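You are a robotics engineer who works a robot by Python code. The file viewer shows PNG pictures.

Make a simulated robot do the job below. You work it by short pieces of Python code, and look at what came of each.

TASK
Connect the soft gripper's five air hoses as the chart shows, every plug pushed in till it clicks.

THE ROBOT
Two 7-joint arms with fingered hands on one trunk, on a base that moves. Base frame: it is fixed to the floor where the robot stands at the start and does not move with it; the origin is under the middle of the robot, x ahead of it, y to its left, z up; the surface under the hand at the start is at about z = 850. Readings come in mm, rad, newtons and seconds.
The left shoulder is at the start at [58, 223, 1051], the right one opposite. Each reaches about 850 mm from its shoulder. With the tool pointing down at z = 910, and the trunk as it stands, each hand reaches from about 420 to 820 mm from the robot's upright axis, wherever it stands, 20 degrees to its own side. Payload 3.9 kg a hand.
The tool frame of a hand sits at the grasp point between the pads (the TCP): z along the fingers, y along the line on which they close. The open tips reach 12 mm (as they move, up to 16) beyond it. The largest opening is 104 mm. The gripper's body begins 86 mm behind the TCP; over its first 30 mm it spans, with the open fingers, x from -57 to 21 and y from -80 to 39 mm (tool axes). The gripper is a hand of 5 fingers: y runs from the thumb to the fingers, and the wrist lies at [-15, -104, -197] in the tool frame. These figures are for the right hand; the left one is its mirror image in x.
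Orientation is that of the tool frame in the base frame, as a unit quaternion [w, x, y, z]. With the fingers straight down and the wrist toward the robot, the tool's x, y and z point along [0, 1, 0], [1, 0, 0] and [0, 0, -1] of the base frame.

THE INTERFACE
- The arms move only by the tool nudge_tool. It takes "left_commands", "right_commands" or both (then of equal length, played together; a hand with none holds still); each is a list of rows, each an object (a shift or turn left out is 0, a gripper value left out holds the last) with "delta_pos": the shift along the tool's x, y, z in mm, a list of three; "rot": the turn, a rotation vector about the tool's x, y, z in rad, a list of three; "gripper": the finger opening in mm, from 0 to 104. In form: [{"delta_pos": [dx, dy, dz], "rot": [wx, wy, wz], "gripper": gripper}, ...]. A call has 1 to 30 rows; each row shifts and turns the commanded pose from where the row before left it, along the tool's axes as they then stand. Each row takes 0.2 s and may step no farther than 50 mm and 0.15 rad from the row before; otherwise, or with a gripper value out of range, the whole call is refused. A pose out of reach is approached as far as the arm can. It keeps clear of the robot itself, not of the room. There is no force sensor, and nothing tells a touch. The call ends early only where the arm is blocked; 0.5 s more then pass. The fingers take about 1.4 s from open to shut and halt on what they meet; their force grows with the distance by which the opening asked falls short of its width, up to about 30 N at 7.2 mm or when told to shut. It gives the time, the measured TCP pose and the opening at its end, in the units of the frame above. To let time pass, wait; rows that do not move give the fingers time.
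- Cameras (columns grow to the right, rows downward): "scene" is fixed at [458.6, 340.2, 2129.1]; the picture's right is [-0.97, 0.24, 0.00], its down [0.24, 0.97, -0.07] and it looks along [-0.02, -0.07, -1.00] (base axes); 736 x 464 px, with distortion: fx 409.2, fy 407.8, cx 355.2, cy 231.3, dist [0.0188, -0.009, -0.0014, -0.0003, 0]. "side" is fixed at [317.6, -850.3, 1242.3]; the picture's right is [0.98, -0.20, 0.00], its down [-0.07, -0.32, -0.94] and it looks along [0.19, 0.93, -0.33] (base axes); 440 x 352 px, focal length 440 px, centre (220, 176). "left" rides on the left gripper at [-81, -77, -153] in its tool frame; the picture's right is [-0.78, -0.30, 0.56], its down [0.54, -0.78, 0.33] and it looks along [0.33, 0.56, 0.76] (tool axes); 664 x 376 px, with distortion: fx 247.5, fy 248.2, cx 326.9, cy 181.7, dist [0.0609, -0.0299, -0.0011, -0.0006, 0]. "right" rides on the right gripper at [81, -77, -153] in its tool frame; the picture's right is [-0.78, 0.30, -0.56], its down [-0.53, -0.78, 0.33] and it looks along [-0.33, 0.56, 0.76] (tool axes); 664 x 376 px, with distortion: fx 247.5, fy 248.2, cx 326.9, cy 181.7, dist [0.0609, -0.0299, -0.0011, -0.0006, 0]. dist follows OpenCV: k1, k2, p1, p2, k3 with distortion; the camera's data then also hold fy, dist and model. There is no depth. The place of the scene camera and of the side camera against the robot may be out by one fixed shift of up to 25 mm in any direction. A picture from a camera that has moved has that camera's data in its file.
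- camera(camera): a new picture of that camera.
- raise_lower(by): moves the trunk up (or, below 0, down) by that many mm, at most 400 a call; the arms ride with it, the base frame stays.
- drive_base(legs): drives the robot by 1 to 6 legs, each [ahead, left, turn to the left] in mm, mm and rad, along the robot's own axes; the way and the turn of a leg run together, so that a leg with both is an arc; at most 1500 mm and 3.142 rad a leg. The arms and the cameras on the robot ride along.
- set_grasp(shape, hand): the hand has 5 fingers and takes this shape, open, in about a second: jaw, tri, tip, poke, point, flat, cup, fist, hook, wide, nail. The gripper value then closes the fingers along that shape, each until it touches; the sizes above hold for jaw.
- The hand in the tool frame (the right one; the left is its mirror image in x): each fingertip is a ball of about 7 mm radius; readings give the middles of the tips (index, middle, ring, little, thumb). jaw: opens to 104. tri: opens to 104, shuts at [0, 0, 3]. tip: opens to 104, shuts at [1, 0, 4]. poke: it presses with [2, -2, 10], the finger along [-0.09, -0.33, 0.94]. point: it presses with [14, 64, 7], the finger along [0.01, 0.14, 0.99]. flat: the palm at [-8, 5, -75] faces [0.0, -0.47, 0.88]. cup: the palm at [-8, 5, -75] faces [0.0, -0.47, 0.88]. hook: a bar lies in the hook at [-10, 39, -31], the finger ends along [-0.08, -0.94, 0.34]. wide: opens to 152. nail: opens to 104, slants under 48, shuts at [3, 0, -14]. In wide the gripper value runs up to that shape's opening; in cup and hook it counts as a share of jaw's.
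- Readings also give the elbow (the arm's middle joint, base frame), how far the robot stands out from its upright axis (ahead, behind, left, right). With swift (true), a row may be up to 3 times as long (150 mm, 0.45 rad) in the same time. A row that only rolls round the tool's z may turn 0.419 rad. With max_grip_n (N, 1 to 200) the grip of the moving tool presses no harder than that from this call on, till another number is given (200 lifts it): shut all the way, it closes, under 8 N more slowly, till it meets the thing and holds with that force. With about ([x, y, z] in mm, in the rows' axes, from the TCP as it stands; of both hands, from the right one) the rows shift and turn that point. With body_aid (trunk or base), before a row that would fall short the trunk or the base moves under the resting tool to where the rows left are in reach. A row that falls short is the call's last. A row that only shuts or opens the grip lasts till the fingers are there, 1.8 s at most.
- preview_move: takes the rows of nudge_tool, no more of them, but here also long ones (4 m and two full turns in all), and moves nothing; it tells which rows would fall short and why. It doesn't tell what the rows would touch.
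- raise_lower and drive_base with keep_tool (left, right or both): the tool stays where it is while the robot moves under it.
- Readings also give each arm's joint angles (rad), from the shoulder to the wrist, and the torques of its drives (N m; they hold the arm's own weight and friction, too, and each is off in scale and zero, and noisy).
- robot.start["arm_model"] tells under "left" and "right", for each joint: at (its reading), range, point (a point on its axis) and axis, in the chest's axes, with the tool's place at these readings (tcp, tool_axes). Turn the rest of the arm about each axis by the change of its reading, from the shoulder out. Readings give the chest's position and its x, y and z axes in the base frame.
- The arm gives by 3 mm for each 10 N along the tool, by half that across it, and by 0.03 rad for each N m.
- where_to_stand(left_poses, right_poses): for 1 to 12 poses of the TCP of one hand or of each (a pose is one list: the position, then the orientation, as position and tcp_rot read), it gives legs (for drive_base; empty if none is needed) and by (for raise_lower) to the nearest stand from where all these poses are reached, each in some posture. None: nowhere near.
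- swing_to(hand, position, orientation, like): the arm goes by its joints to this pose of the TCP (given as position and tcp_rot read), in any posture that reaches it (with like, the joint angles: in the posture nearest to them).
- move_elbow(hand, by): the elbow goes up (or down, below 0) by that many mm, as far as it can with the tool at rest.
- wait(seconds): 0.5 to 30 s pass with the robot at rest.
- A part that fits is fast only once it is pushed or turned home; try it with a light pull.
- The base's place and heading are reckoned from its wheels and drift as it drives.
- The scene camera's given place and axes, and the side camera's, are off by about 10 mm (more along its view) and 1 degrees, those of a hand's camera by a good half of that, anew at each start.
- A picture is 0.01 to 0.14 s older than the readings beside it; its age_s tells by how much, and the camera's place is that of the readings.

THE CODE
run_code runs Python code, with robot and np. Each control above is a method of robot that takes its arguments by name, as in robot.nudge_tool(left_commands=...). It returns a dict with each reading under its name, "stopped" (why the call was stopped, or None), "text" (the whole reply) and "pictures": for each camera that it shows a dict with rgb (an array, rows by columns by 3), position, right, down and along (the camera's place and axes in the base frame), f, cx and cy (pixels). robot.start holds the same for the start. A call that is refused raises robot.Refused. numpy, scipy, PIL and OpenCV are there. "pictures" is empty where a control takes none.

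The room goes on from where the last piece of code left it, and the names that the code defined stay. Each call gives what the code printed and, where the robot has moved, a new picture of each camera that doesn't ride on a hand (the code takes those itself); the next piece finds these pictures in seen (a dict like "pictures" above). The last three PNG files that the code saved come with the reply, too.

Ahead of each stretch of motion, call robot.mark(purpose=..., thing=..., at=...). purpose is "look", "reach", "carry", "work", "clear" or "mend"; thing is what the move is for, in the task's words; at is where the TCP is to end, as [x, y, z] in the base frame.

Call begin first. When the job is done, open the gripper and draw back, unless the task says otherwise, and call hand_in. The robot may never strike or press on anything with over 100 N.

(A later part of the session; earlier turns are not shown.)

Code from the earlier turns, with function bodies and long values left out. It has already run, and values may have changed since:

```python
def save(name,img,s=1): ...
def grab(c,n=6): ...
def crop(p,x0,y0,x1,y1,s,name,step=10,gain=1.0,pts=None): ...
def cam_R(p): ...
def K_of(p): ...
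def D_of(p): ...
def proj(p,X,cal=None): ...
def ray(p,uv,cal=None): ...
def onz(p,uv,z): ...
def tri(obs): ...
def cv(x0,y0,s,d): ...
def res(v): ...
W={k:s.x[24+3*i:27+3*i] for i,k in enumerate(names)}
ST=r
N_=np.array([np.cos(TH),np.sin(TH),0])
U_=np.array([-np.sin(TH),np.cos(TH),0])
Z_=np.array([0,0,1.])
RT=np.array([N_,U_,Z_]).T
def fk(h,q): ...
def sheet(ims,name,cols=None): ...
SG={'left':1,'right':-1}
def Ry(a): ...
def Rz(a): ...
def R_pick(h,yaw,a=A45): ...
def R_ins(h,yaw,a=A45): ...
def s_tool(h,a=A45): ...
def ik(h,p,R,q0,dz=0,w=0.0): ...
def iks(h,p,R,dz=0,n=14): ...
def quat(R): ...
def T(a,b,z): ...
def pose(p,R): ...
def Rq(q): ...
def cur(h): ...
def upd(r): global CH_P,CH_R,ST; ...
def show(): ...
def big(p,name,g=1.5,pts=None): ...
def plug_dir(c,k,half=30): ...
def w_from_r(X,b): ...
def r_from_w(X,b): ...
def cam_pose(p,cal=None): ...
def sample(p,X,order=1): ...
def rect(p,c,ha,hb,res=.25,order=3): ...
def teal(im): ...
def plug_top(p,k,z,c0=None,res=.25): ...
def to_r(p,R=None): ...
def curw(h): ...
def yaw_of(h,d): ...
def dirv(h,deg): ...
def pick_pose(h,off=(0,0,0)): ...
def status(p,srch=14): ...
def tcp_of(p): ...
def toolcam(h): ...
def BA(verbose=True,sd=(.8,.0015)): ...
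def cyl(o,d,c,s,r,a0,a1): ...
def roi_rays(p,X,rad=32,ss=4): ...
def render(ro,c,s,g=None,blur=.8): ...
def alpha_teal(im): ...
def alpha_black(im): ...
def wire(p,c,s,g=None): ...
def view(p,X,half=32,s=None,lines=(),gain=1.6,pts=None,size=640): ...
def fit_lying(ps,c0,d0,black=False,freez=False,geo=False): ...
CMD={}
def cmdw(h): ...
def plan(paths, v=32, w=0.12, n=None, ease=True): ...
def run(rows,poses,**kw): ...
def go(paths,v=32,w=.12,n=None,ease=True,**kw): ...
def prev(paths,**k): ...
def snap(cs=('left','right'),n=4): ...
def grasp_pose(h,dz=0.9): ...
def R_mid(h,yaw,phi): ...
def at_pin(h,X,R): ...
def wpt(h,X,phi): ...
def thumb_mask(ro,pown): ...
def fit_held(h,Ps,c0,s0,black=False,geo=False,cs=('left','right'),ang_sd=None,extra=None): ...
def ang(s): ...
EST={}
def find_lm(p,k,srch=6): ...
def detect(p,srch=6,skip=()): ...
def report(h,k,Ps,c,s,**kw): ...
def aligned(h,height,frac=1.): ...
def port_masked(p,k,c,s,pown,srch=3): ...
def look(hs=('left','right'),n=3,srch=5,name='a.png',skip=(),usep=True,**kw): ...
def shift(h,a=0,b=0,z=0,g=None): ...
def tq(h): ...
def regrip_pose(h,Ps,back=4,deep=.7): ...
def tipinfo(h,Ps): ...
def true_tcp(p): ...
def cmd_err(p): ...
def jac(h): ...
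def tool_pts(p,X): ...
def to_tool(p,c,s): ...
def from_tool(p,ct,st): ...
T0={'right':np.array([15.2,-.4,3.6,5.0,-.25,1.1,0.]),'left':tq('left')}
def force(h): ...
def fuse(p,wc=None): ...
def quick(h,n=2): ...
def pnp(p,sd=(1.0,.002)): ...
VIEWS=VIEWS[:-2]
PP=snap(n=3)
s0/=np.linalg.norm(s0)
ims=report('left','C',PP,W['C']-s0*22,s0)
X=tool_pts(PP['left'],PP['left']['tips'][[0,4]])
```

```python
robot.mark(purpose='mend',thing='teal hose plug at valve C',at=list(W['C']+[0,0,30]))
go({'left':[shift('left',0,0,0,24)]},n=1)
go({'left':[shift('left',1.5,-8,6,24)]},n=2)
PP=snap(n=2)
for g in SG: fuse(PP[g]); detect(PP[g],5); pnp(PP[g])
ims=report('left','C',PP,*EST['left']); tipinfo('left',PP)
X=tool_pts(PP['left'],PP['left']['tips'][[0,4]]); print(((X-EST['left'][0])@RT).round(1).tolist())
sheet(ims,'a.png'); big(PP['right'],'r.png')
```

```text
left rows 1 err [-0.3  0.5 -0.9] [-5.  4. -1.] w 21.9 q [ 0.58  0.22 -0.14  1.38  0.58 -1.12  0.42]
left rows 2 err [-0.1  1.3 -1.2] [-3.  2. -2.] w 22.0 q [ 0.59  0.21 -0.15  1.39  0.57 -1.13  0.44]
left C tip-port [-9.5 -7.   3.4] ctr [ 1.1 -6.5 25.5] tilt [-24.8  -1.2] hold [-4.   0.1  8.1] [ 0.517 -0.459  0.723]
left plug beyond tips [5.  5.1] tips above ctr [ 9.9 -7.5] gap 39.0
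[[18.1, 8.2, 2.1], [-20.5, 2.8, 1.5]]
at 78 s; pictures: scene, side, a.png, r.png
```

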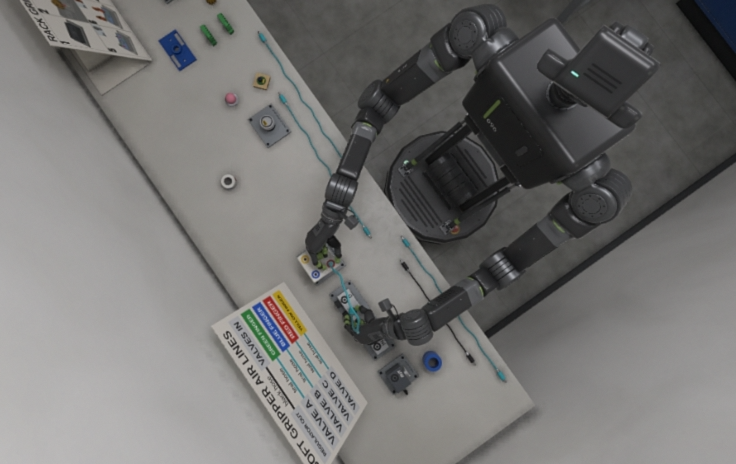

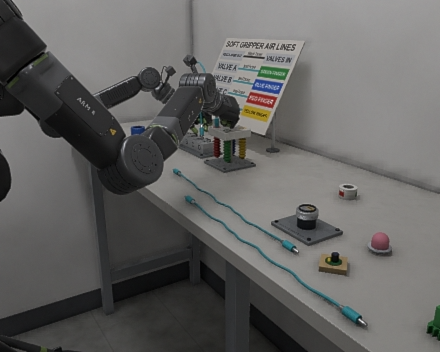

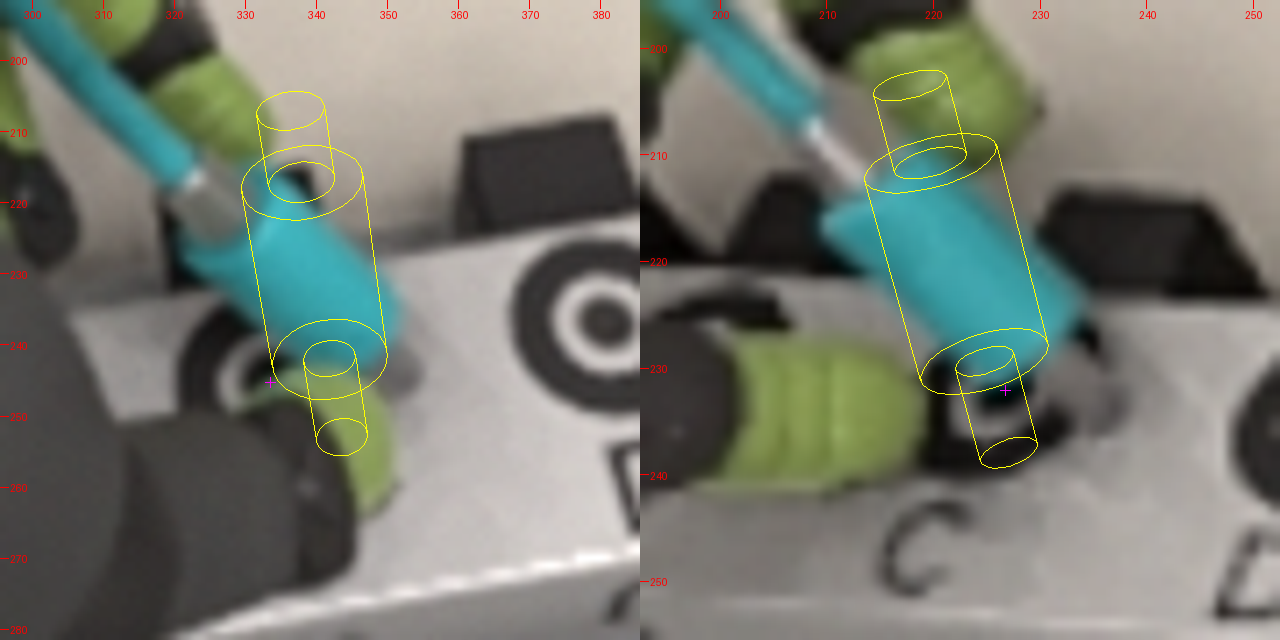

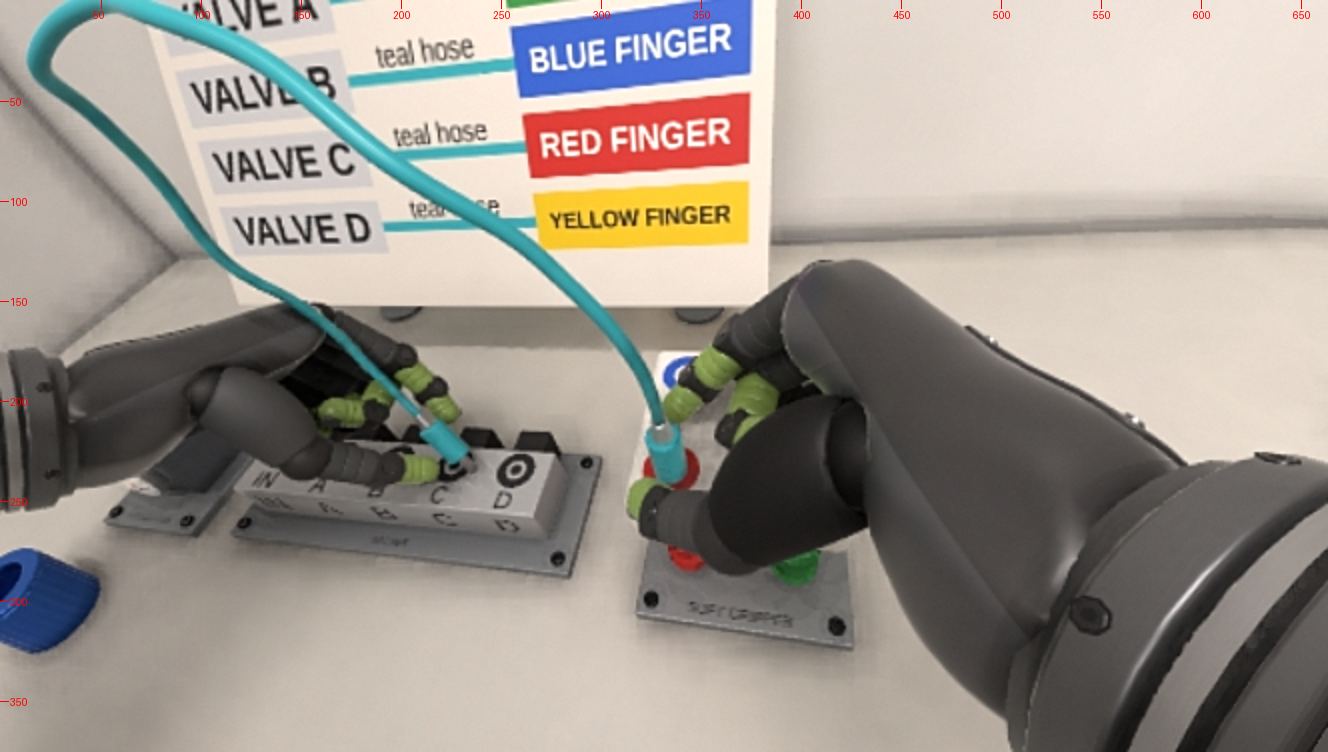

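```python
PP=snap(n=3)
for g in SG: fuse(PP[g]); detect(PP[g],5); pnp(PP[g])
sheet([view(PP[g],W['C']+[0,0,22],30) for g in SG],'b.png')
tip=tri([(PP['left'],(352,245)),(PP['right'],(236.3,234))]); top=tri([(PP['left'],(321.5,215.5)),(PP['right'],(209.3,206.3))])
print(((tip-W['C'])@RT),((top-W['C'])@RT),np.linalg.norm(tip-top))
s0=(tip-top)/np.linalg.norm(tip-top)
ims=report('left','C',PP,(tip+top)/2-s0,s0); tipinfo('left',PP)
X=tool_pts(PP['left'],PP['left']['tips'][[0,4]]); print(((X-EST['left'][0])@RT).round(1).tolist())
sheet(ims,'a.png')
```

```text
[ -3.077 -15.579   2.153] [ 8.174  5.961 41.247] 46.0319219374427
left C tip-port [ -3.9 -16.4   3.1] ctr [ 2.3 -4.2 23.3] tilt [-14.7 -28.7] hold [-1.   1.6  8.8] [ 0.057 -0.352  0.934]
left plug beyond tips [1.1 0.9] tips above ctr [10.9 -2.3] gap 39.0
[[16.9, 5.9, 4.3], [-21.7, 0.5, 3.7]]
at 78 s; pictures: b.png, a.png
```

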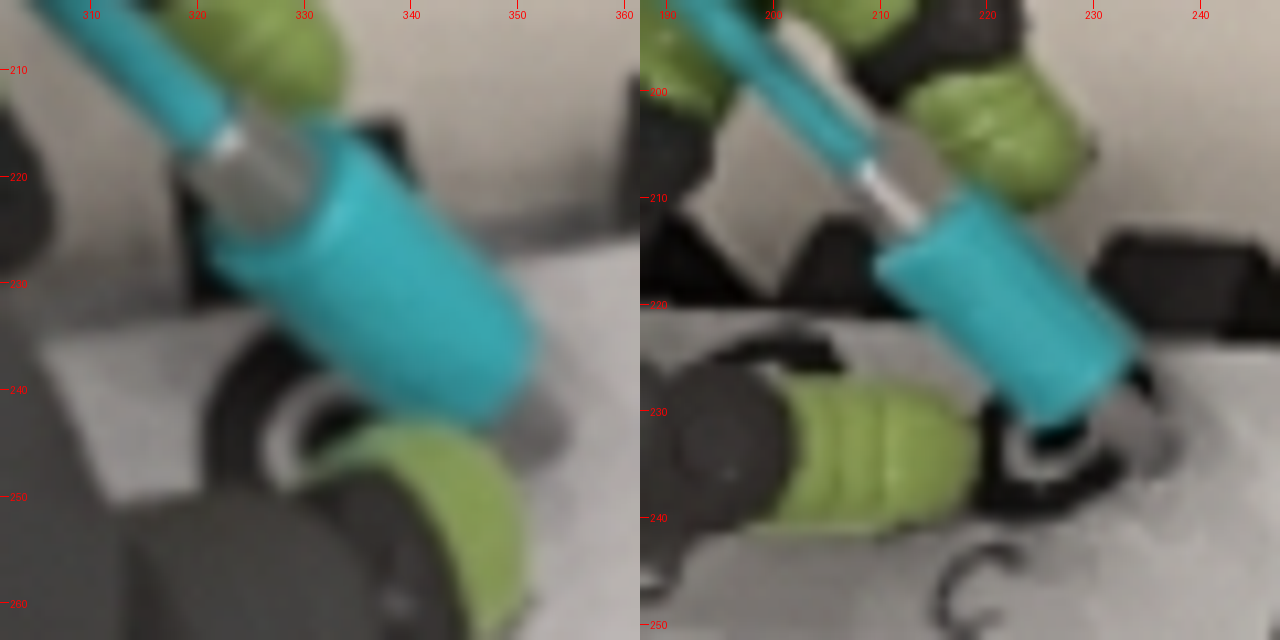

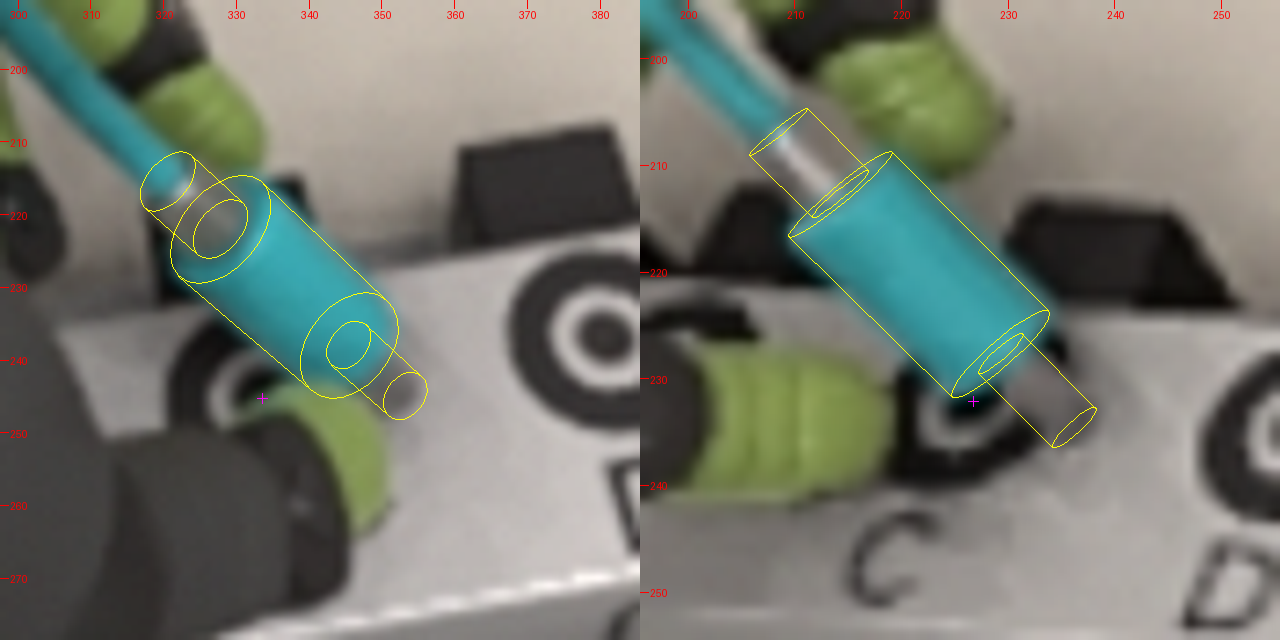

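```python
go({'left':[shift('left',0,0,0,0)]},n=1,max_grip_n=18)
PP=snap(n=2)
for g in SG: fuse(PP[g]); detect(PP[g],5); pnp(PP[g])
st=np.array([.057,0,1.]); st/=np.linalg.norm(st)
ims=report('left','C',PP,*from_tool(PP['left'],np.array([-1,0,8.5]),st)); tipinfo('left',PP)
sheet(ims,'a.png'); big(PP['right'],'r.png')
```

```text
left rows 1 err [-0.4  1.5 -1.4] [-3.  3.  1.] w 8.3 q [ 0.59  0.21 -0.15  1.39  0.57 -1.13  0.44]
left C tip-port [ -2.3 -16.6   3.3] ctr [ 0.1 -4.2 24.3] tilt [ -5.6 -29.2] hold [-1.6 -0.2  7.7] [ 0.05  -0.198  0.979]
left plug beyond tips [-1.6  3.4] tips above ctr [4.8 3. ] gap 21.2
at 80 s; pictures: scene, side, a.png, r.png
```

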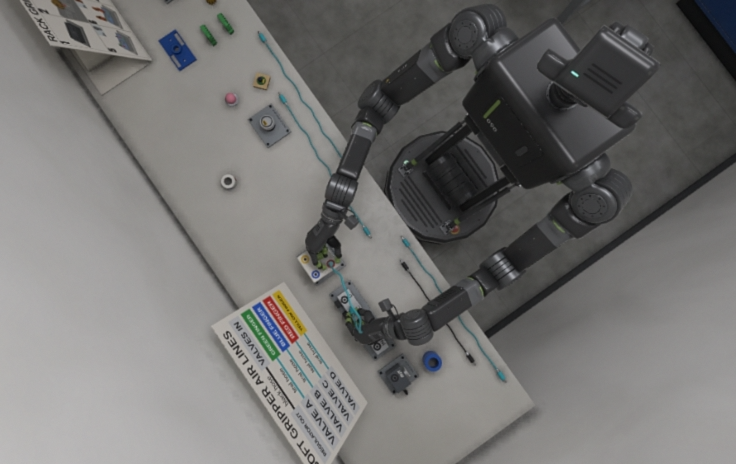

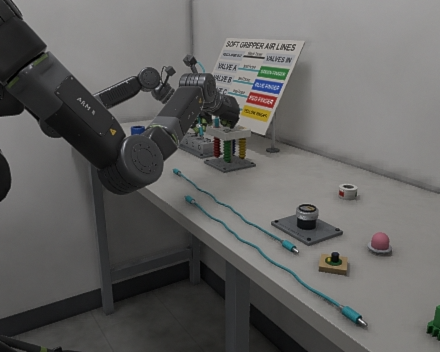

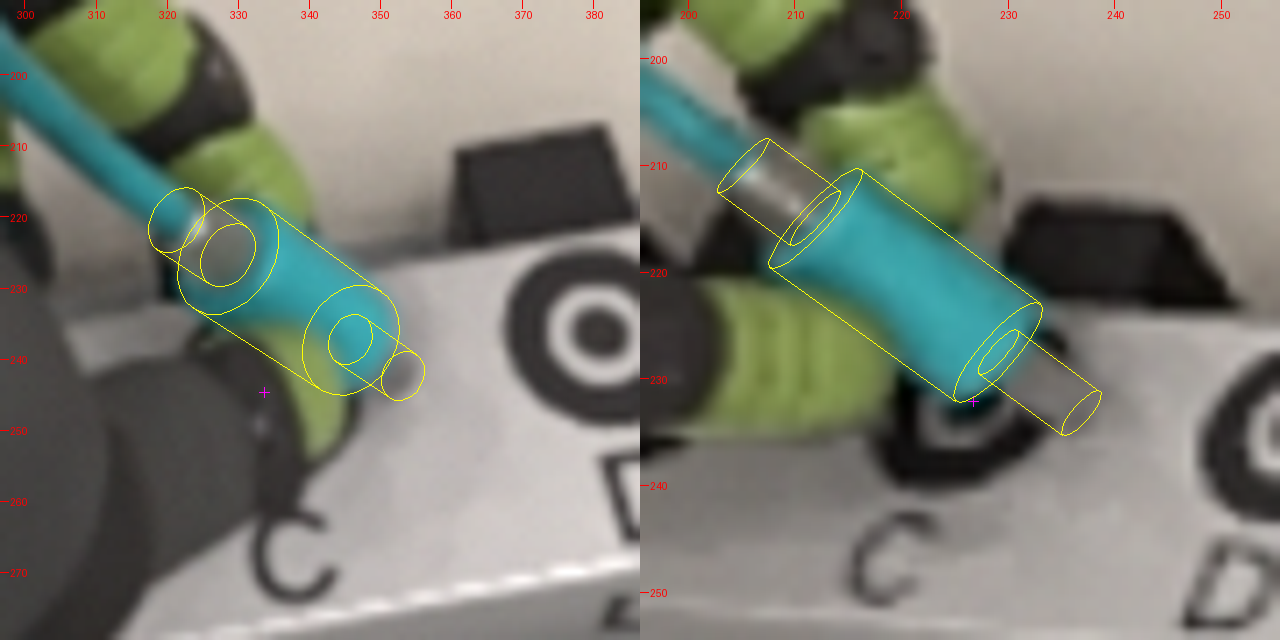

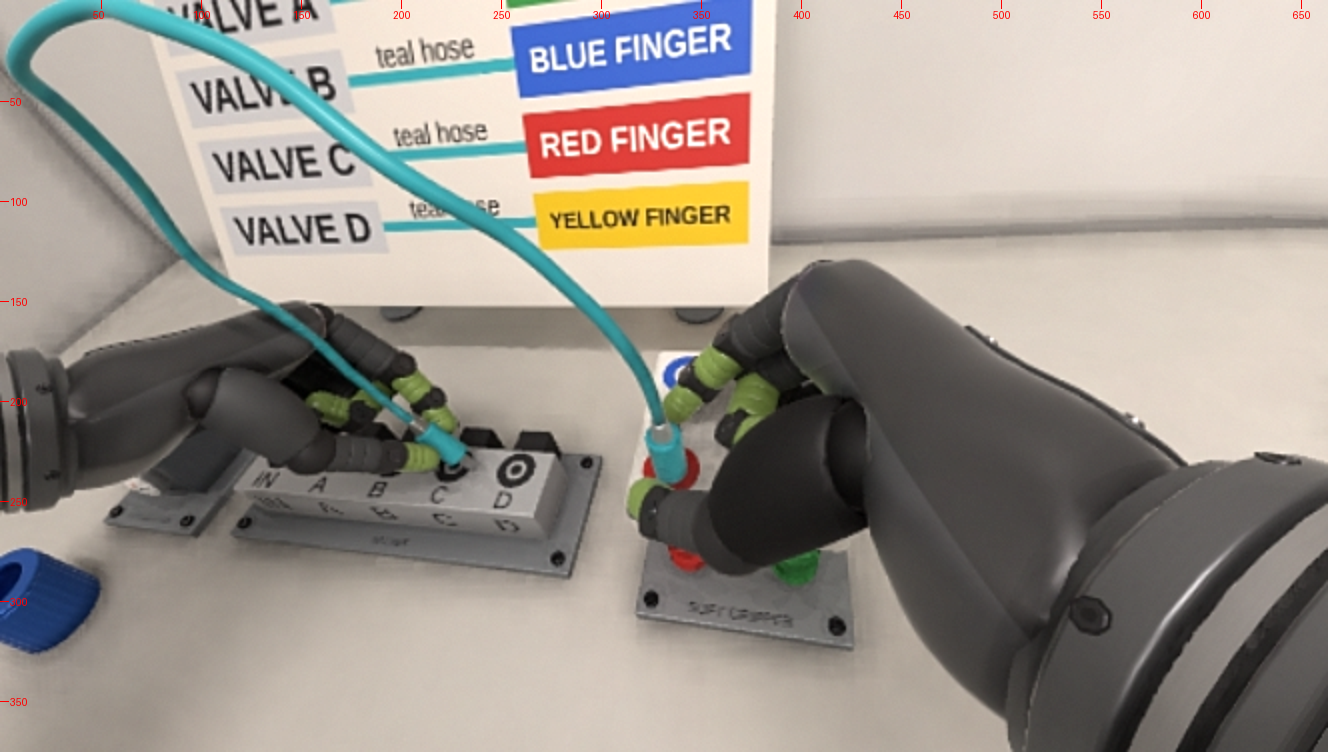

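```python
p,R=aligned('left',6)
pa={'left':[shift('left',0,2,4),(p,R)]}
prev(pa,v=10,w=.09); go(pa,v=10,w=.09)
PP=look(hs=('left',),n=2); tipinfo('left',PP); T0['left']=tq('left'); big(PP['right'],'r.png')
```

```text
{'left': 9} every row is in reach
left 
left rows 9 err [-0.3  0.3 -1.4] [ 3.  3. -4.] w 8.2 q [ 0.63  0.2  -0.41  1.52  0.08 -1.24  0.49]
right C masked 0.89 [-0.17  0.03]
left {'IN': 0.1, 'D': 0.1, 'Bl': 0.0, 'g2': 0.0, 'g3': 0.0, 'v1': 0.1, 'v2': 0.1, 'v3': 0.1} [ 0.6  0.3 -0.2  0.1  0.8 -0.6]
right {'D': 0.1, 'g1': 0.1, 'g2': 0.1, 'v1': 0.1, 'v2': 0.1, 'v3': 0.1, 'C': 0.1} [-0.4 -0.1  0.1  0.2  0.1  0.6]
left C tip-port [-0.1 -6.5  5.2] ctr [-0.3 -5.3 29.7] tilt [ 0.3 -2.9] hold [-5.3 -0.2  7.3] [-0.005 -0.196  0.981]
left plug beyond tips [-3.1 -0.8] tips above ctr [5.3 2.1] gap 22.5
at 83 s; pictures: scene, side, a.png, r.png
```

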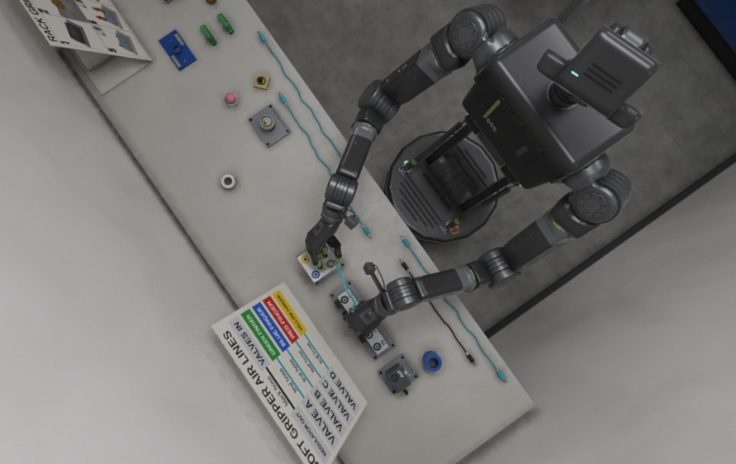

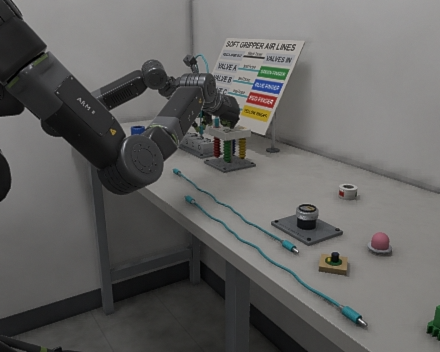

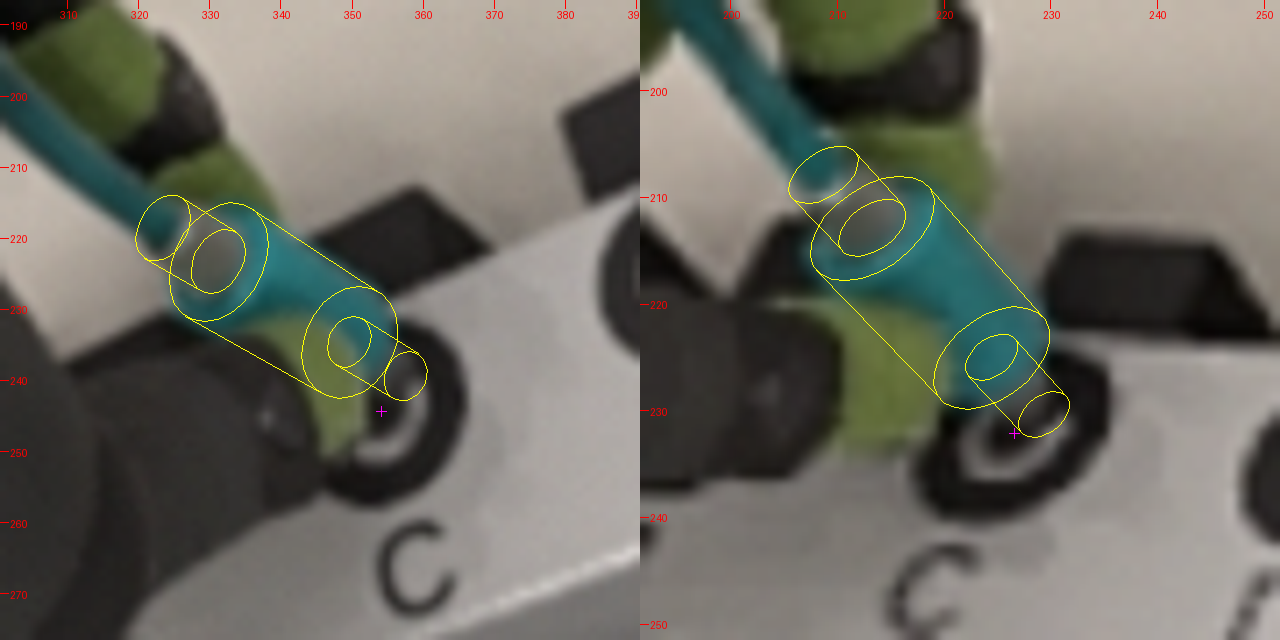

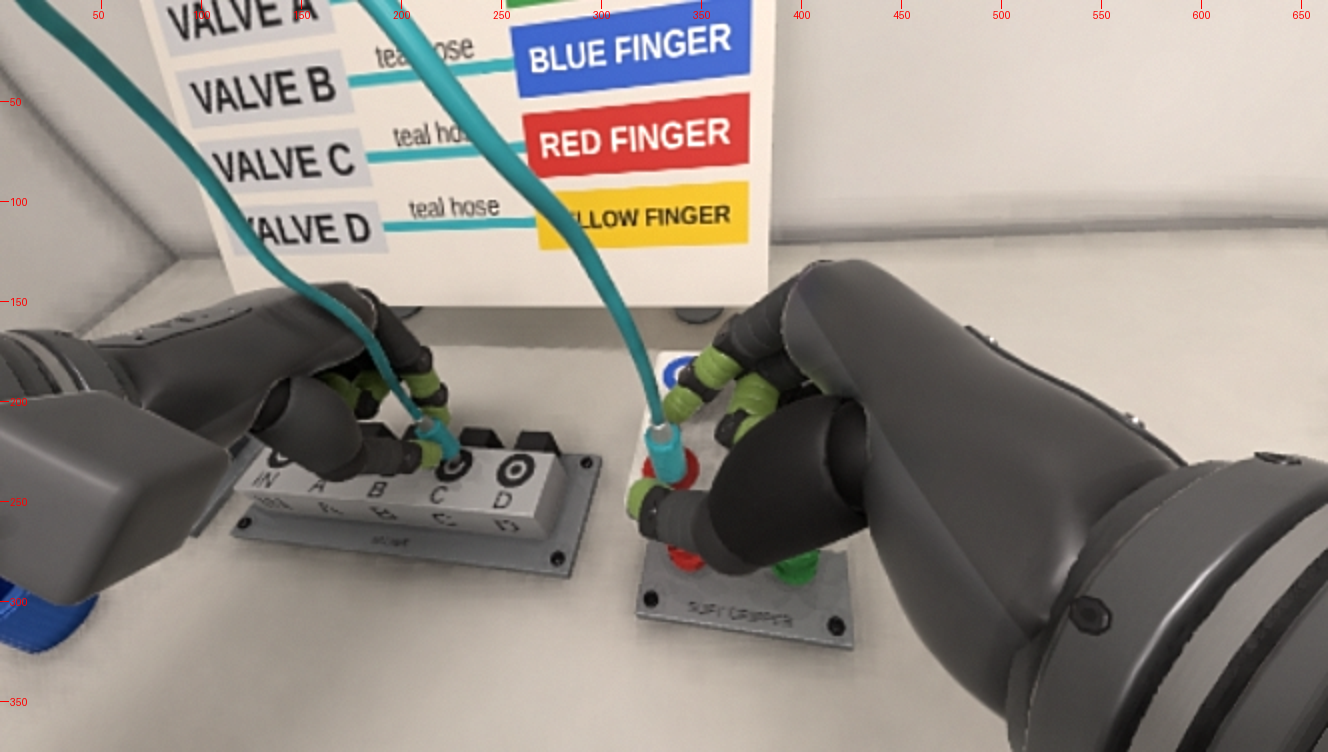

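```python
go({'left':[aligned('left',2.5,.5)]},n=3)
PP=look(hs=('left',),n=2); tipinfo('left',PP); T0['left']=tq('left'); print(PP['left']['tips'][[0,4]])
```

```text
left rows 3 err [-0.5 -1.2 -0.1] [-3.  4. -4.] w 8.2 q [ 0.63  0.21 -0.41  1.51  0.07 -1.24  0.48]
right C masked 0.94 [-0.06 -0.02]
left {'IN': 0.0, 'C': 0.2, 'D': 0.1, 'Bl': 0.0, 'g2': 0.1, 'g3': 0.0, 'v1': 0.1, 'v2': 0.1, 'v3': 0.1} [ 0.2  0.6 -0.2  0.  -0.1  0.6]
right {'C': 0.0, 'D': 0.0, 'g1': 0.1, 'g2': 0.0, 'v1': 0.1, 'v2': 0.1, 'v3': 0.1} [-0.3 -0.1  0.1  0.2  0.1  0.4]
left C tip-port [-0.1  1.1  2.4] ctr [ 0.2  1.5 26.8] tilt [-0.8 -1. ] hold [-4.2 -0.1  8.1] [ 0.005 -0.209  0.978]
left plug beyond tips [2.1 1.5] tips above ctr [6.1 3.1] gap 22.0
[[ -2.1  10.    4. ]
 [ -2.7 -11.9   2.4]]
at 89 s; pictures: scene, side, a.png
```

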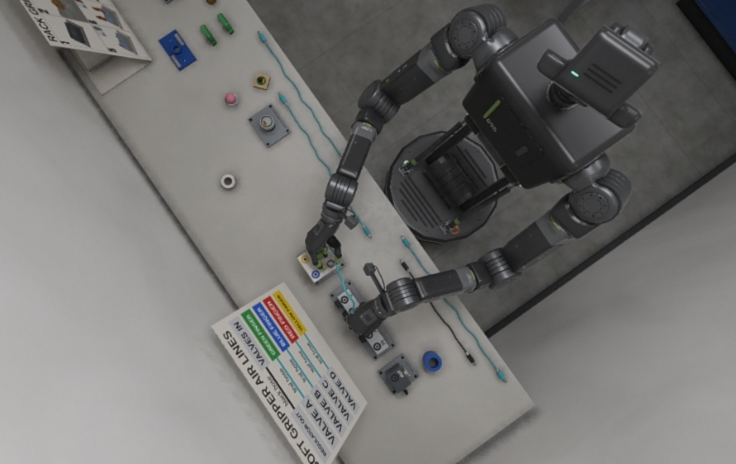

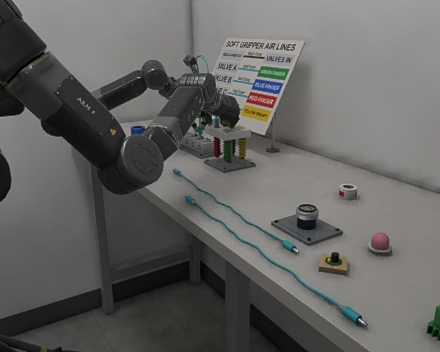

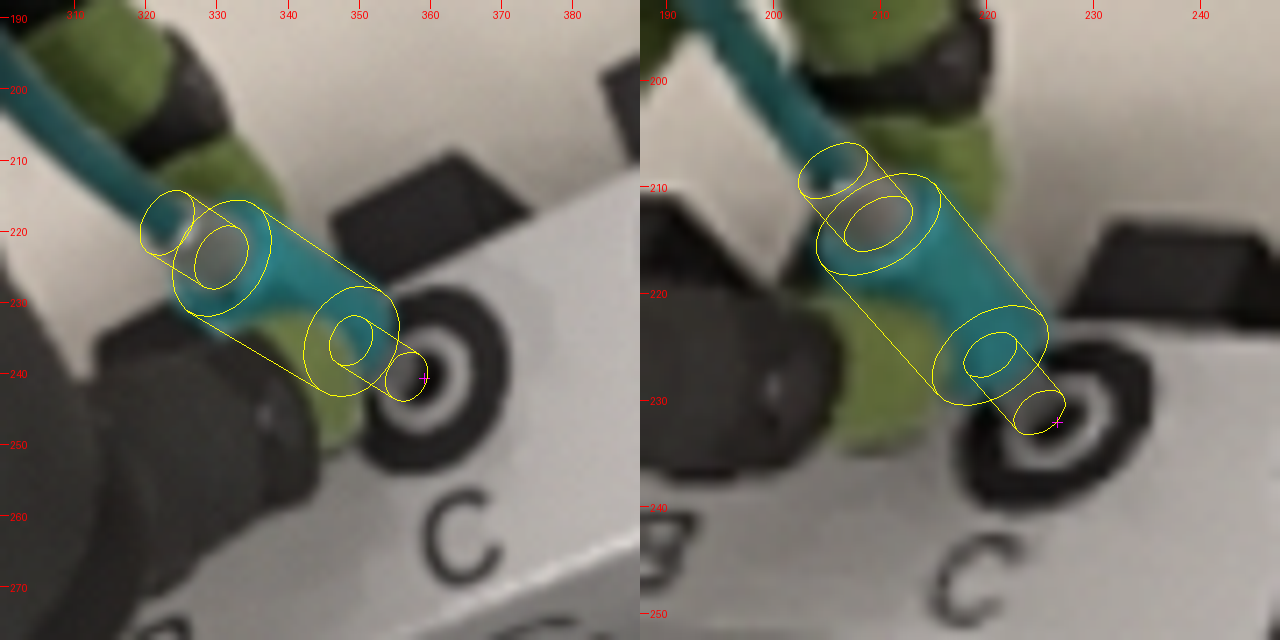

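```python
robot.mark(purpose='work',thing='push the teal hose plug into valve C',at=list(W['C']+[0,0,18]))
go({'left':[shift('left',0,-1.,-.6),shift('left',0,-1.1,-7.2)]},n=4); print('F',force('left'))
PP,ims=quick('left'); tipinfo('left',PP); sheet(ims,'a.png')
```

```text
left rows 4 err [-1.4 -1.1  1. ] [-3.  4. -3.] w 8.2 q [ 0.62  0.2  -0.42  1.5   0.06 -1.23  0.49]
F [-2.3  0.1  3.7]
left C tip-port [-0.7 -1.5 -1.5] ctr [-0.6 -1.3 23. ] tilt [-0.1 -0.4] hold [-4.5 -0.2  6.8] [ 0.015 -0.197  0.98 ]
left plug beyond tips [2.4 1.8] tips above ctr [4.7 2. ] gap 22.0
at 90 s; pictures: scene, side, a.png
```

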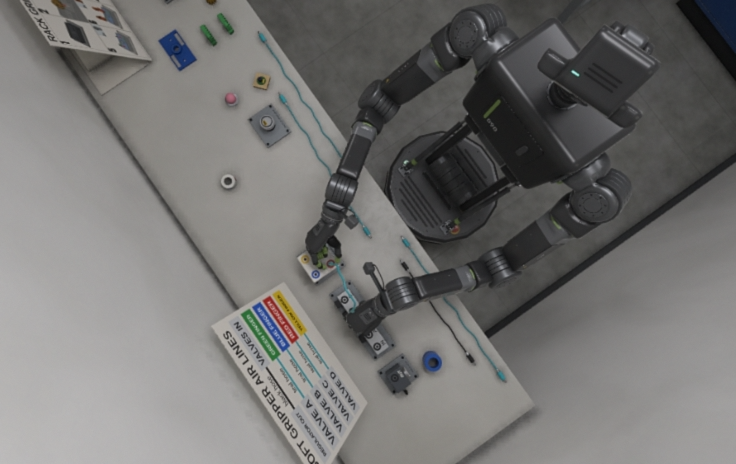

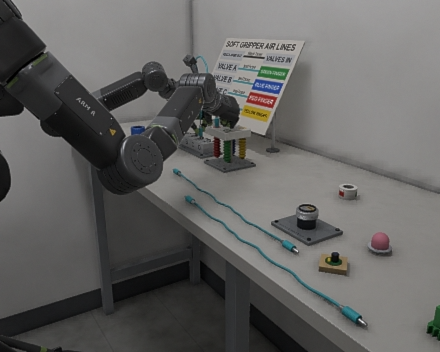

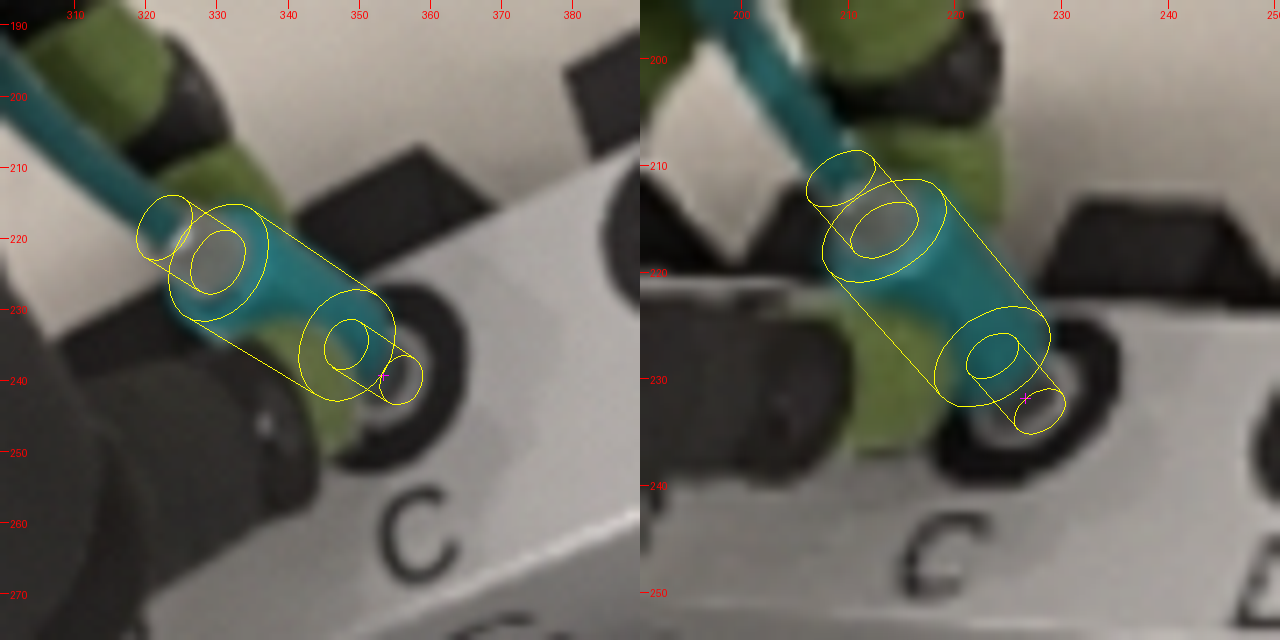

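```python
go({'left':[shift('left',.7,1.5,.3)]},n=1); print('F',force('left'))
PP,ims=quick('left'); tipinfo('left',PP); sheet(ims,'a.png')
```

```text
left rows 1 err [-2.  -1.4  1.5] [-2.  7. -4.] w 8.2 q [ 0.63  0.2  -0.42  1.49  0.07 -1.23  0.49]
F [-2.9 -0.6  2.9]
left C tip-port [-0.4 -1.4 -2. ] ctr [ 0.1 -0.  22.4] tilt [-1.2 -3.2] hold [-4.6 -0.2  7.1] [-0.03  -0.216  0.976]
left plug beyond tips [-2.4 -1.7] tips above ctr [5.3 2.1] gap 22.0
at 91 s; pictures: scene, side, a.png
```

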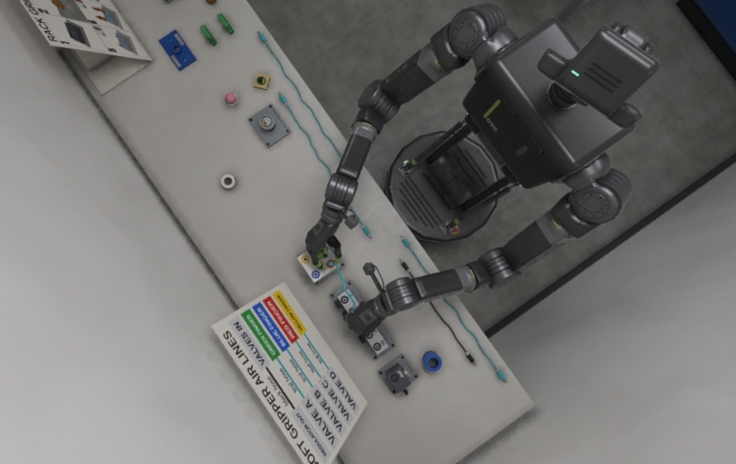

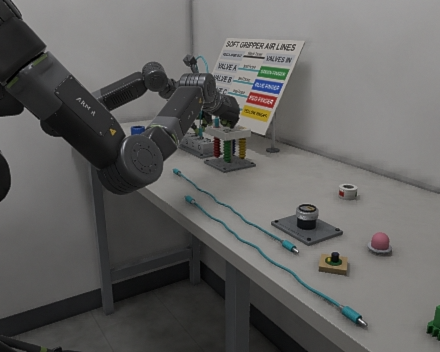

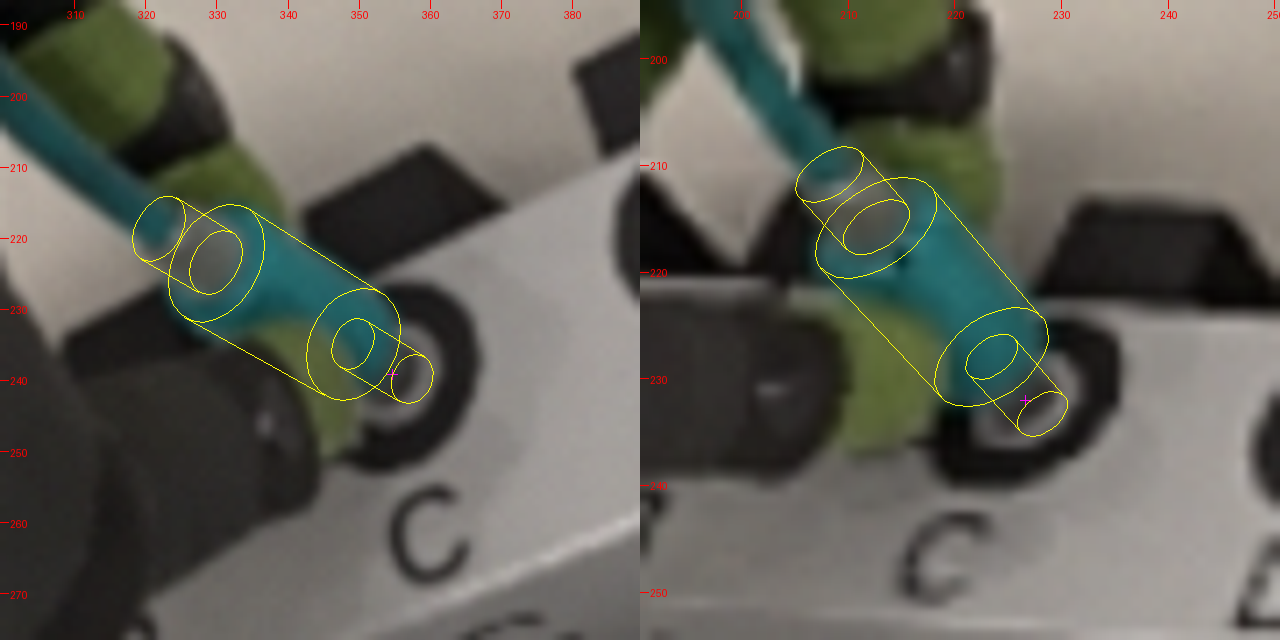

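```python
print('err now',cmd_err(PP['left']),'before',cmd_err(VIEWS[-2]),cmd_err(VIEWS[-4]))
p,R=aligned('left',0,.8)
go({'left':[shift('left',0,0,4.5),(p+[0,0,3.2],R)]},n=3); print('F',force('left'))
PP,ims=quick('left'); tipinfo('left',PP); sheet(ims,'a.png'); print(cmd_err(PP['left']))
```

```text
err now [-1.6 -1.7  0.7] before [-1.  -0.2 -0.8] [-1.1 -0.  -1.4]
left rows 3 err [-0.2 -1.   0.5] [-0.  5. -5.] w 7.9 q [ 0.63  0.2  -0.44  1.51  0.02 -1.24  0.49]
F [-0.1  0.2  0.1]
left C tip-port [2.3 6.4 2.7] ctr [ 1.7  4.1 27. ] tilt [1.6 5.4] hold [-2.3 -0.3  7.6] [ 0.069 -0.18   0.981]
left plug beyond tips [-1.7  2.4] tips above ctr [5.8 3.1] gap 21.3
[ 0.  -0.3  0.5]
at 92 s; pictures: scene, side, a.png
```

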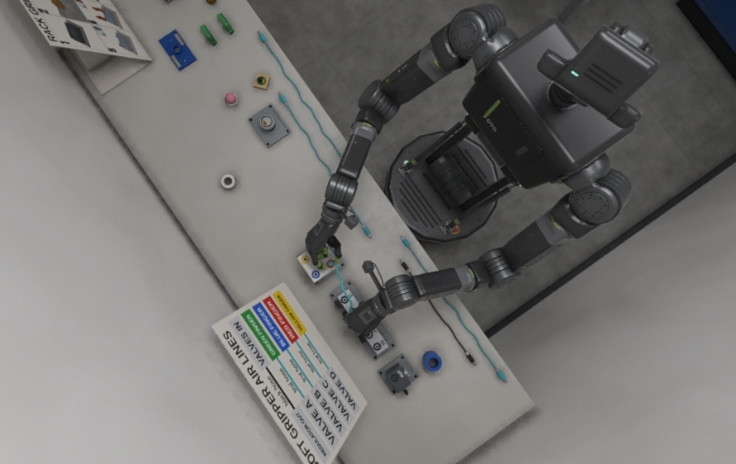

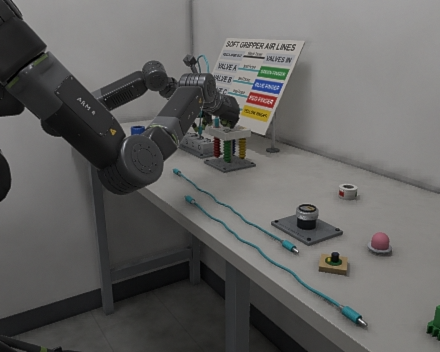

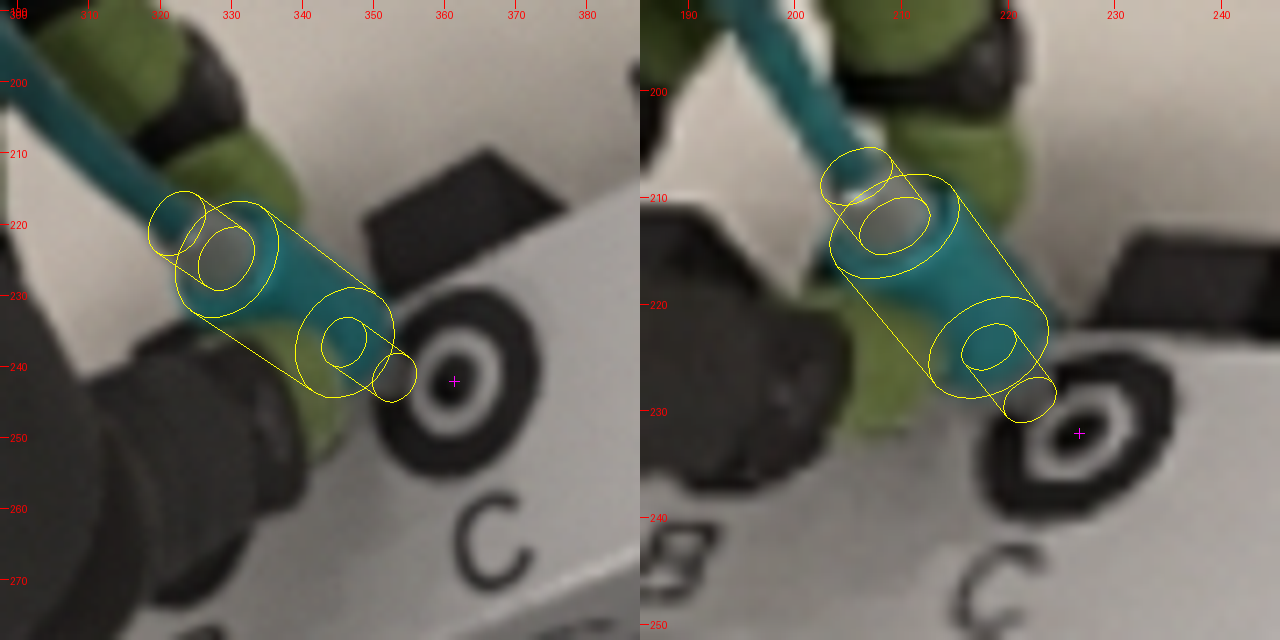

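```python
def wobble(h,n=6,name='b.png'):
    fr=[robot.camera(camera=h)['pictures'][h]['rgb'] for i in range(n)]; x0=305 if h=='left' else 295
    out=[]
    for f in fr:
        a=alpha_teal(f[212:250,x0:x0+60]); a=np.where(a>.5,a,0); yy,xx=np.mgrid[:a.shape[0],:a.shape[1]]; out.append(((a*xx).sum()/max(a.sum(),1e-6),(a*yy).sum()/max(a.sum(),1e-6)))
    print(h,'wobble px',np.array(out).T.round(1).tolist())
    if name: sheet([crop(f,x0,200,x0+60,260,6,None,gain=1.8) for f in fr],name,3)
wobble('left'); upd(robot.wait(seconds=.5)); print(ST['t'],ST['left_fingertips'][0],ST['left_fingertips'][4]); wobble('left',name='a.png')
```

```text
left wobble px [[30.8, 30.7, 30.7, 30.7, 30.9, 30.7], [15.7, 15.7, 15.7, 15.7, 15.8, 15.6]]
92.3 [-4.3, 9.8, 3.7] [-0.7, -13.1, 2.3]
left wobble px [[31.3, 31.3, 31.4, 31.3, 31.2, 31.2], [15.5, 15.5, 15.5, 15.5, 15.4, 15.5]]
at 92 s; pictures: scene, side, b.png, a.png
```

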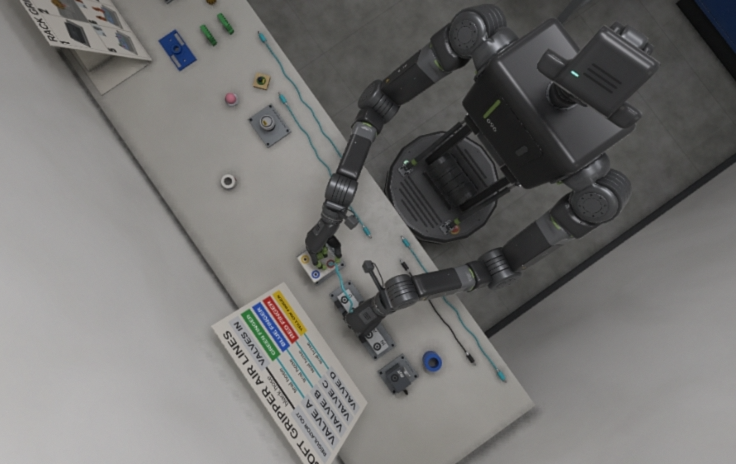

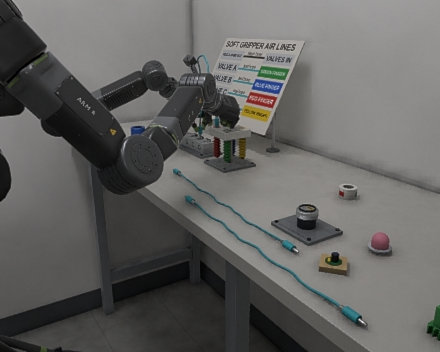

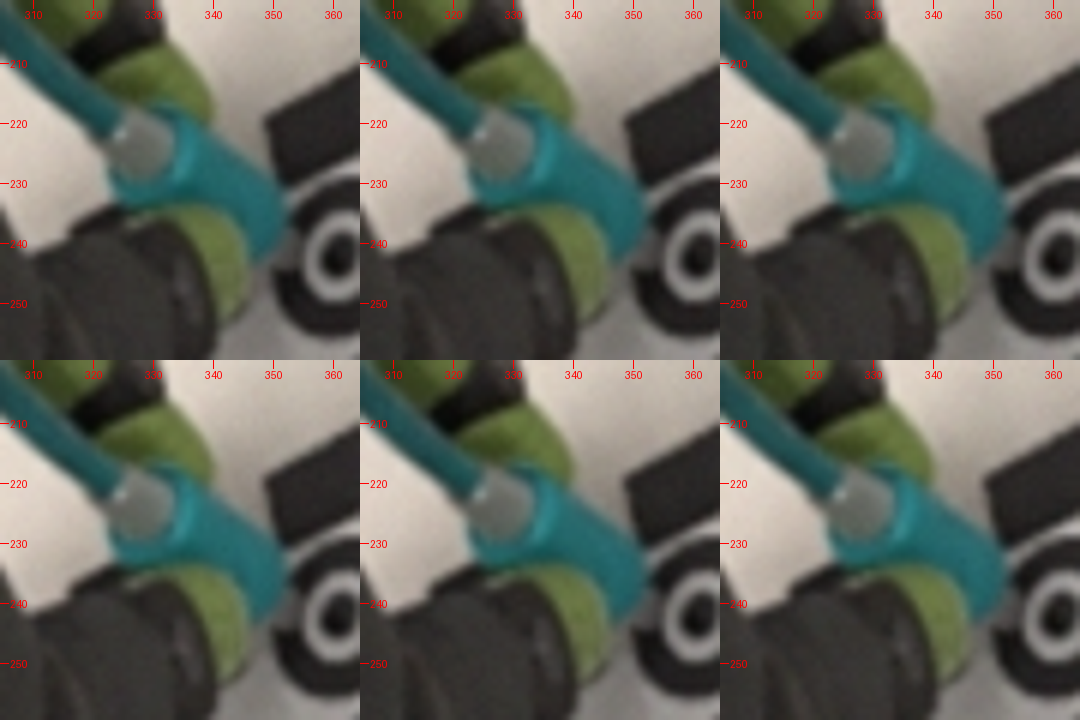

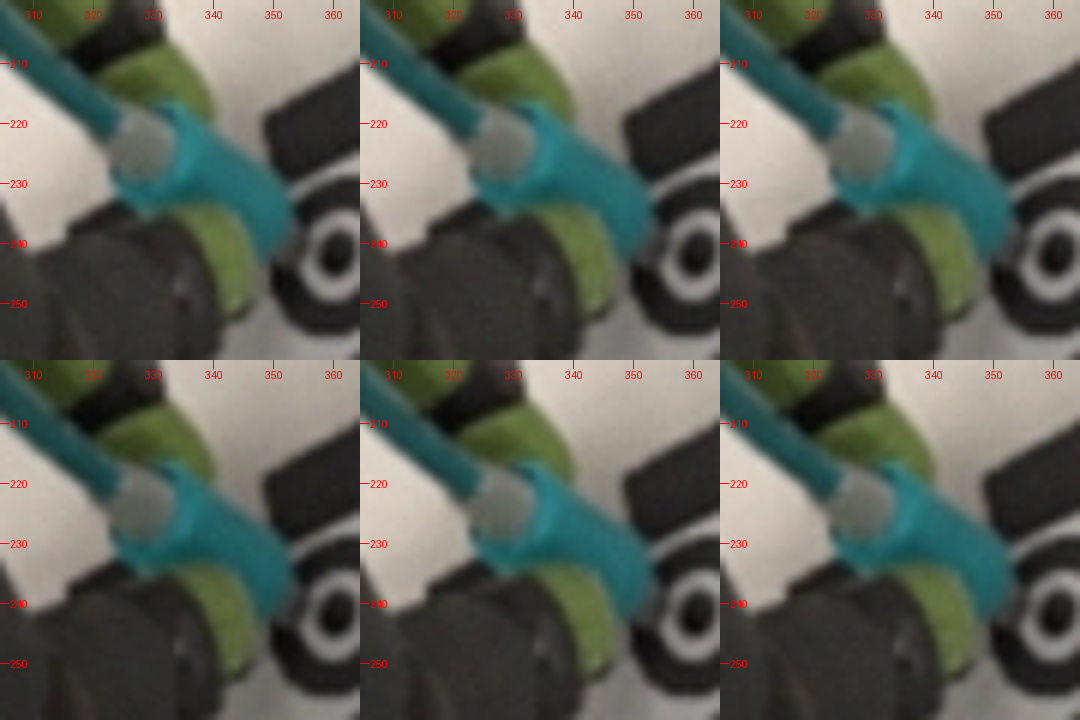

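```python
go({'left':[shift('left',-1.5,-4.5,0)]},n=2,max_grip_n=11)
for i in range(2):
    upd(robot.wait(seconds=.5)); PP,ims=quick('left'); tipinfo('left',PP)
sheet(ims,'a.png'); print(cmd_err(PP['left']))
```

```text
left rows 2 err [-1.1 -2.   0.5] [ 2.  5. -5.] w 8.0 q [ 0.64  0.22 -0.48  1.52  0.03 -1.24  0.53]
left C tip-port [-0.8 -2.8  2.8] ctr [-1.3 -3.9 27.2] tilt [1.2 2.5] hold [-4.3 -0.6  6.9] [ 0.018 -0.192  0.981]
left plug beyond tips [3.2 0.1] tips above ctr [4.9 2.1] gap 21.7
left C tip-port [-0.2  1.1  1.9] ctr [-1.1 -1.3 26.2] tilt [2.1 5.6] hold [-1.7 -0.5  8. ] [ 0.073 -0.172  0.982]
left plug beyond tips [1.  1.1] tips above ctr [5.8 3. ] gap 21.1
[-1.1 -1.7  0. ]
at 99 s; pictures: scene, side, a.png
```

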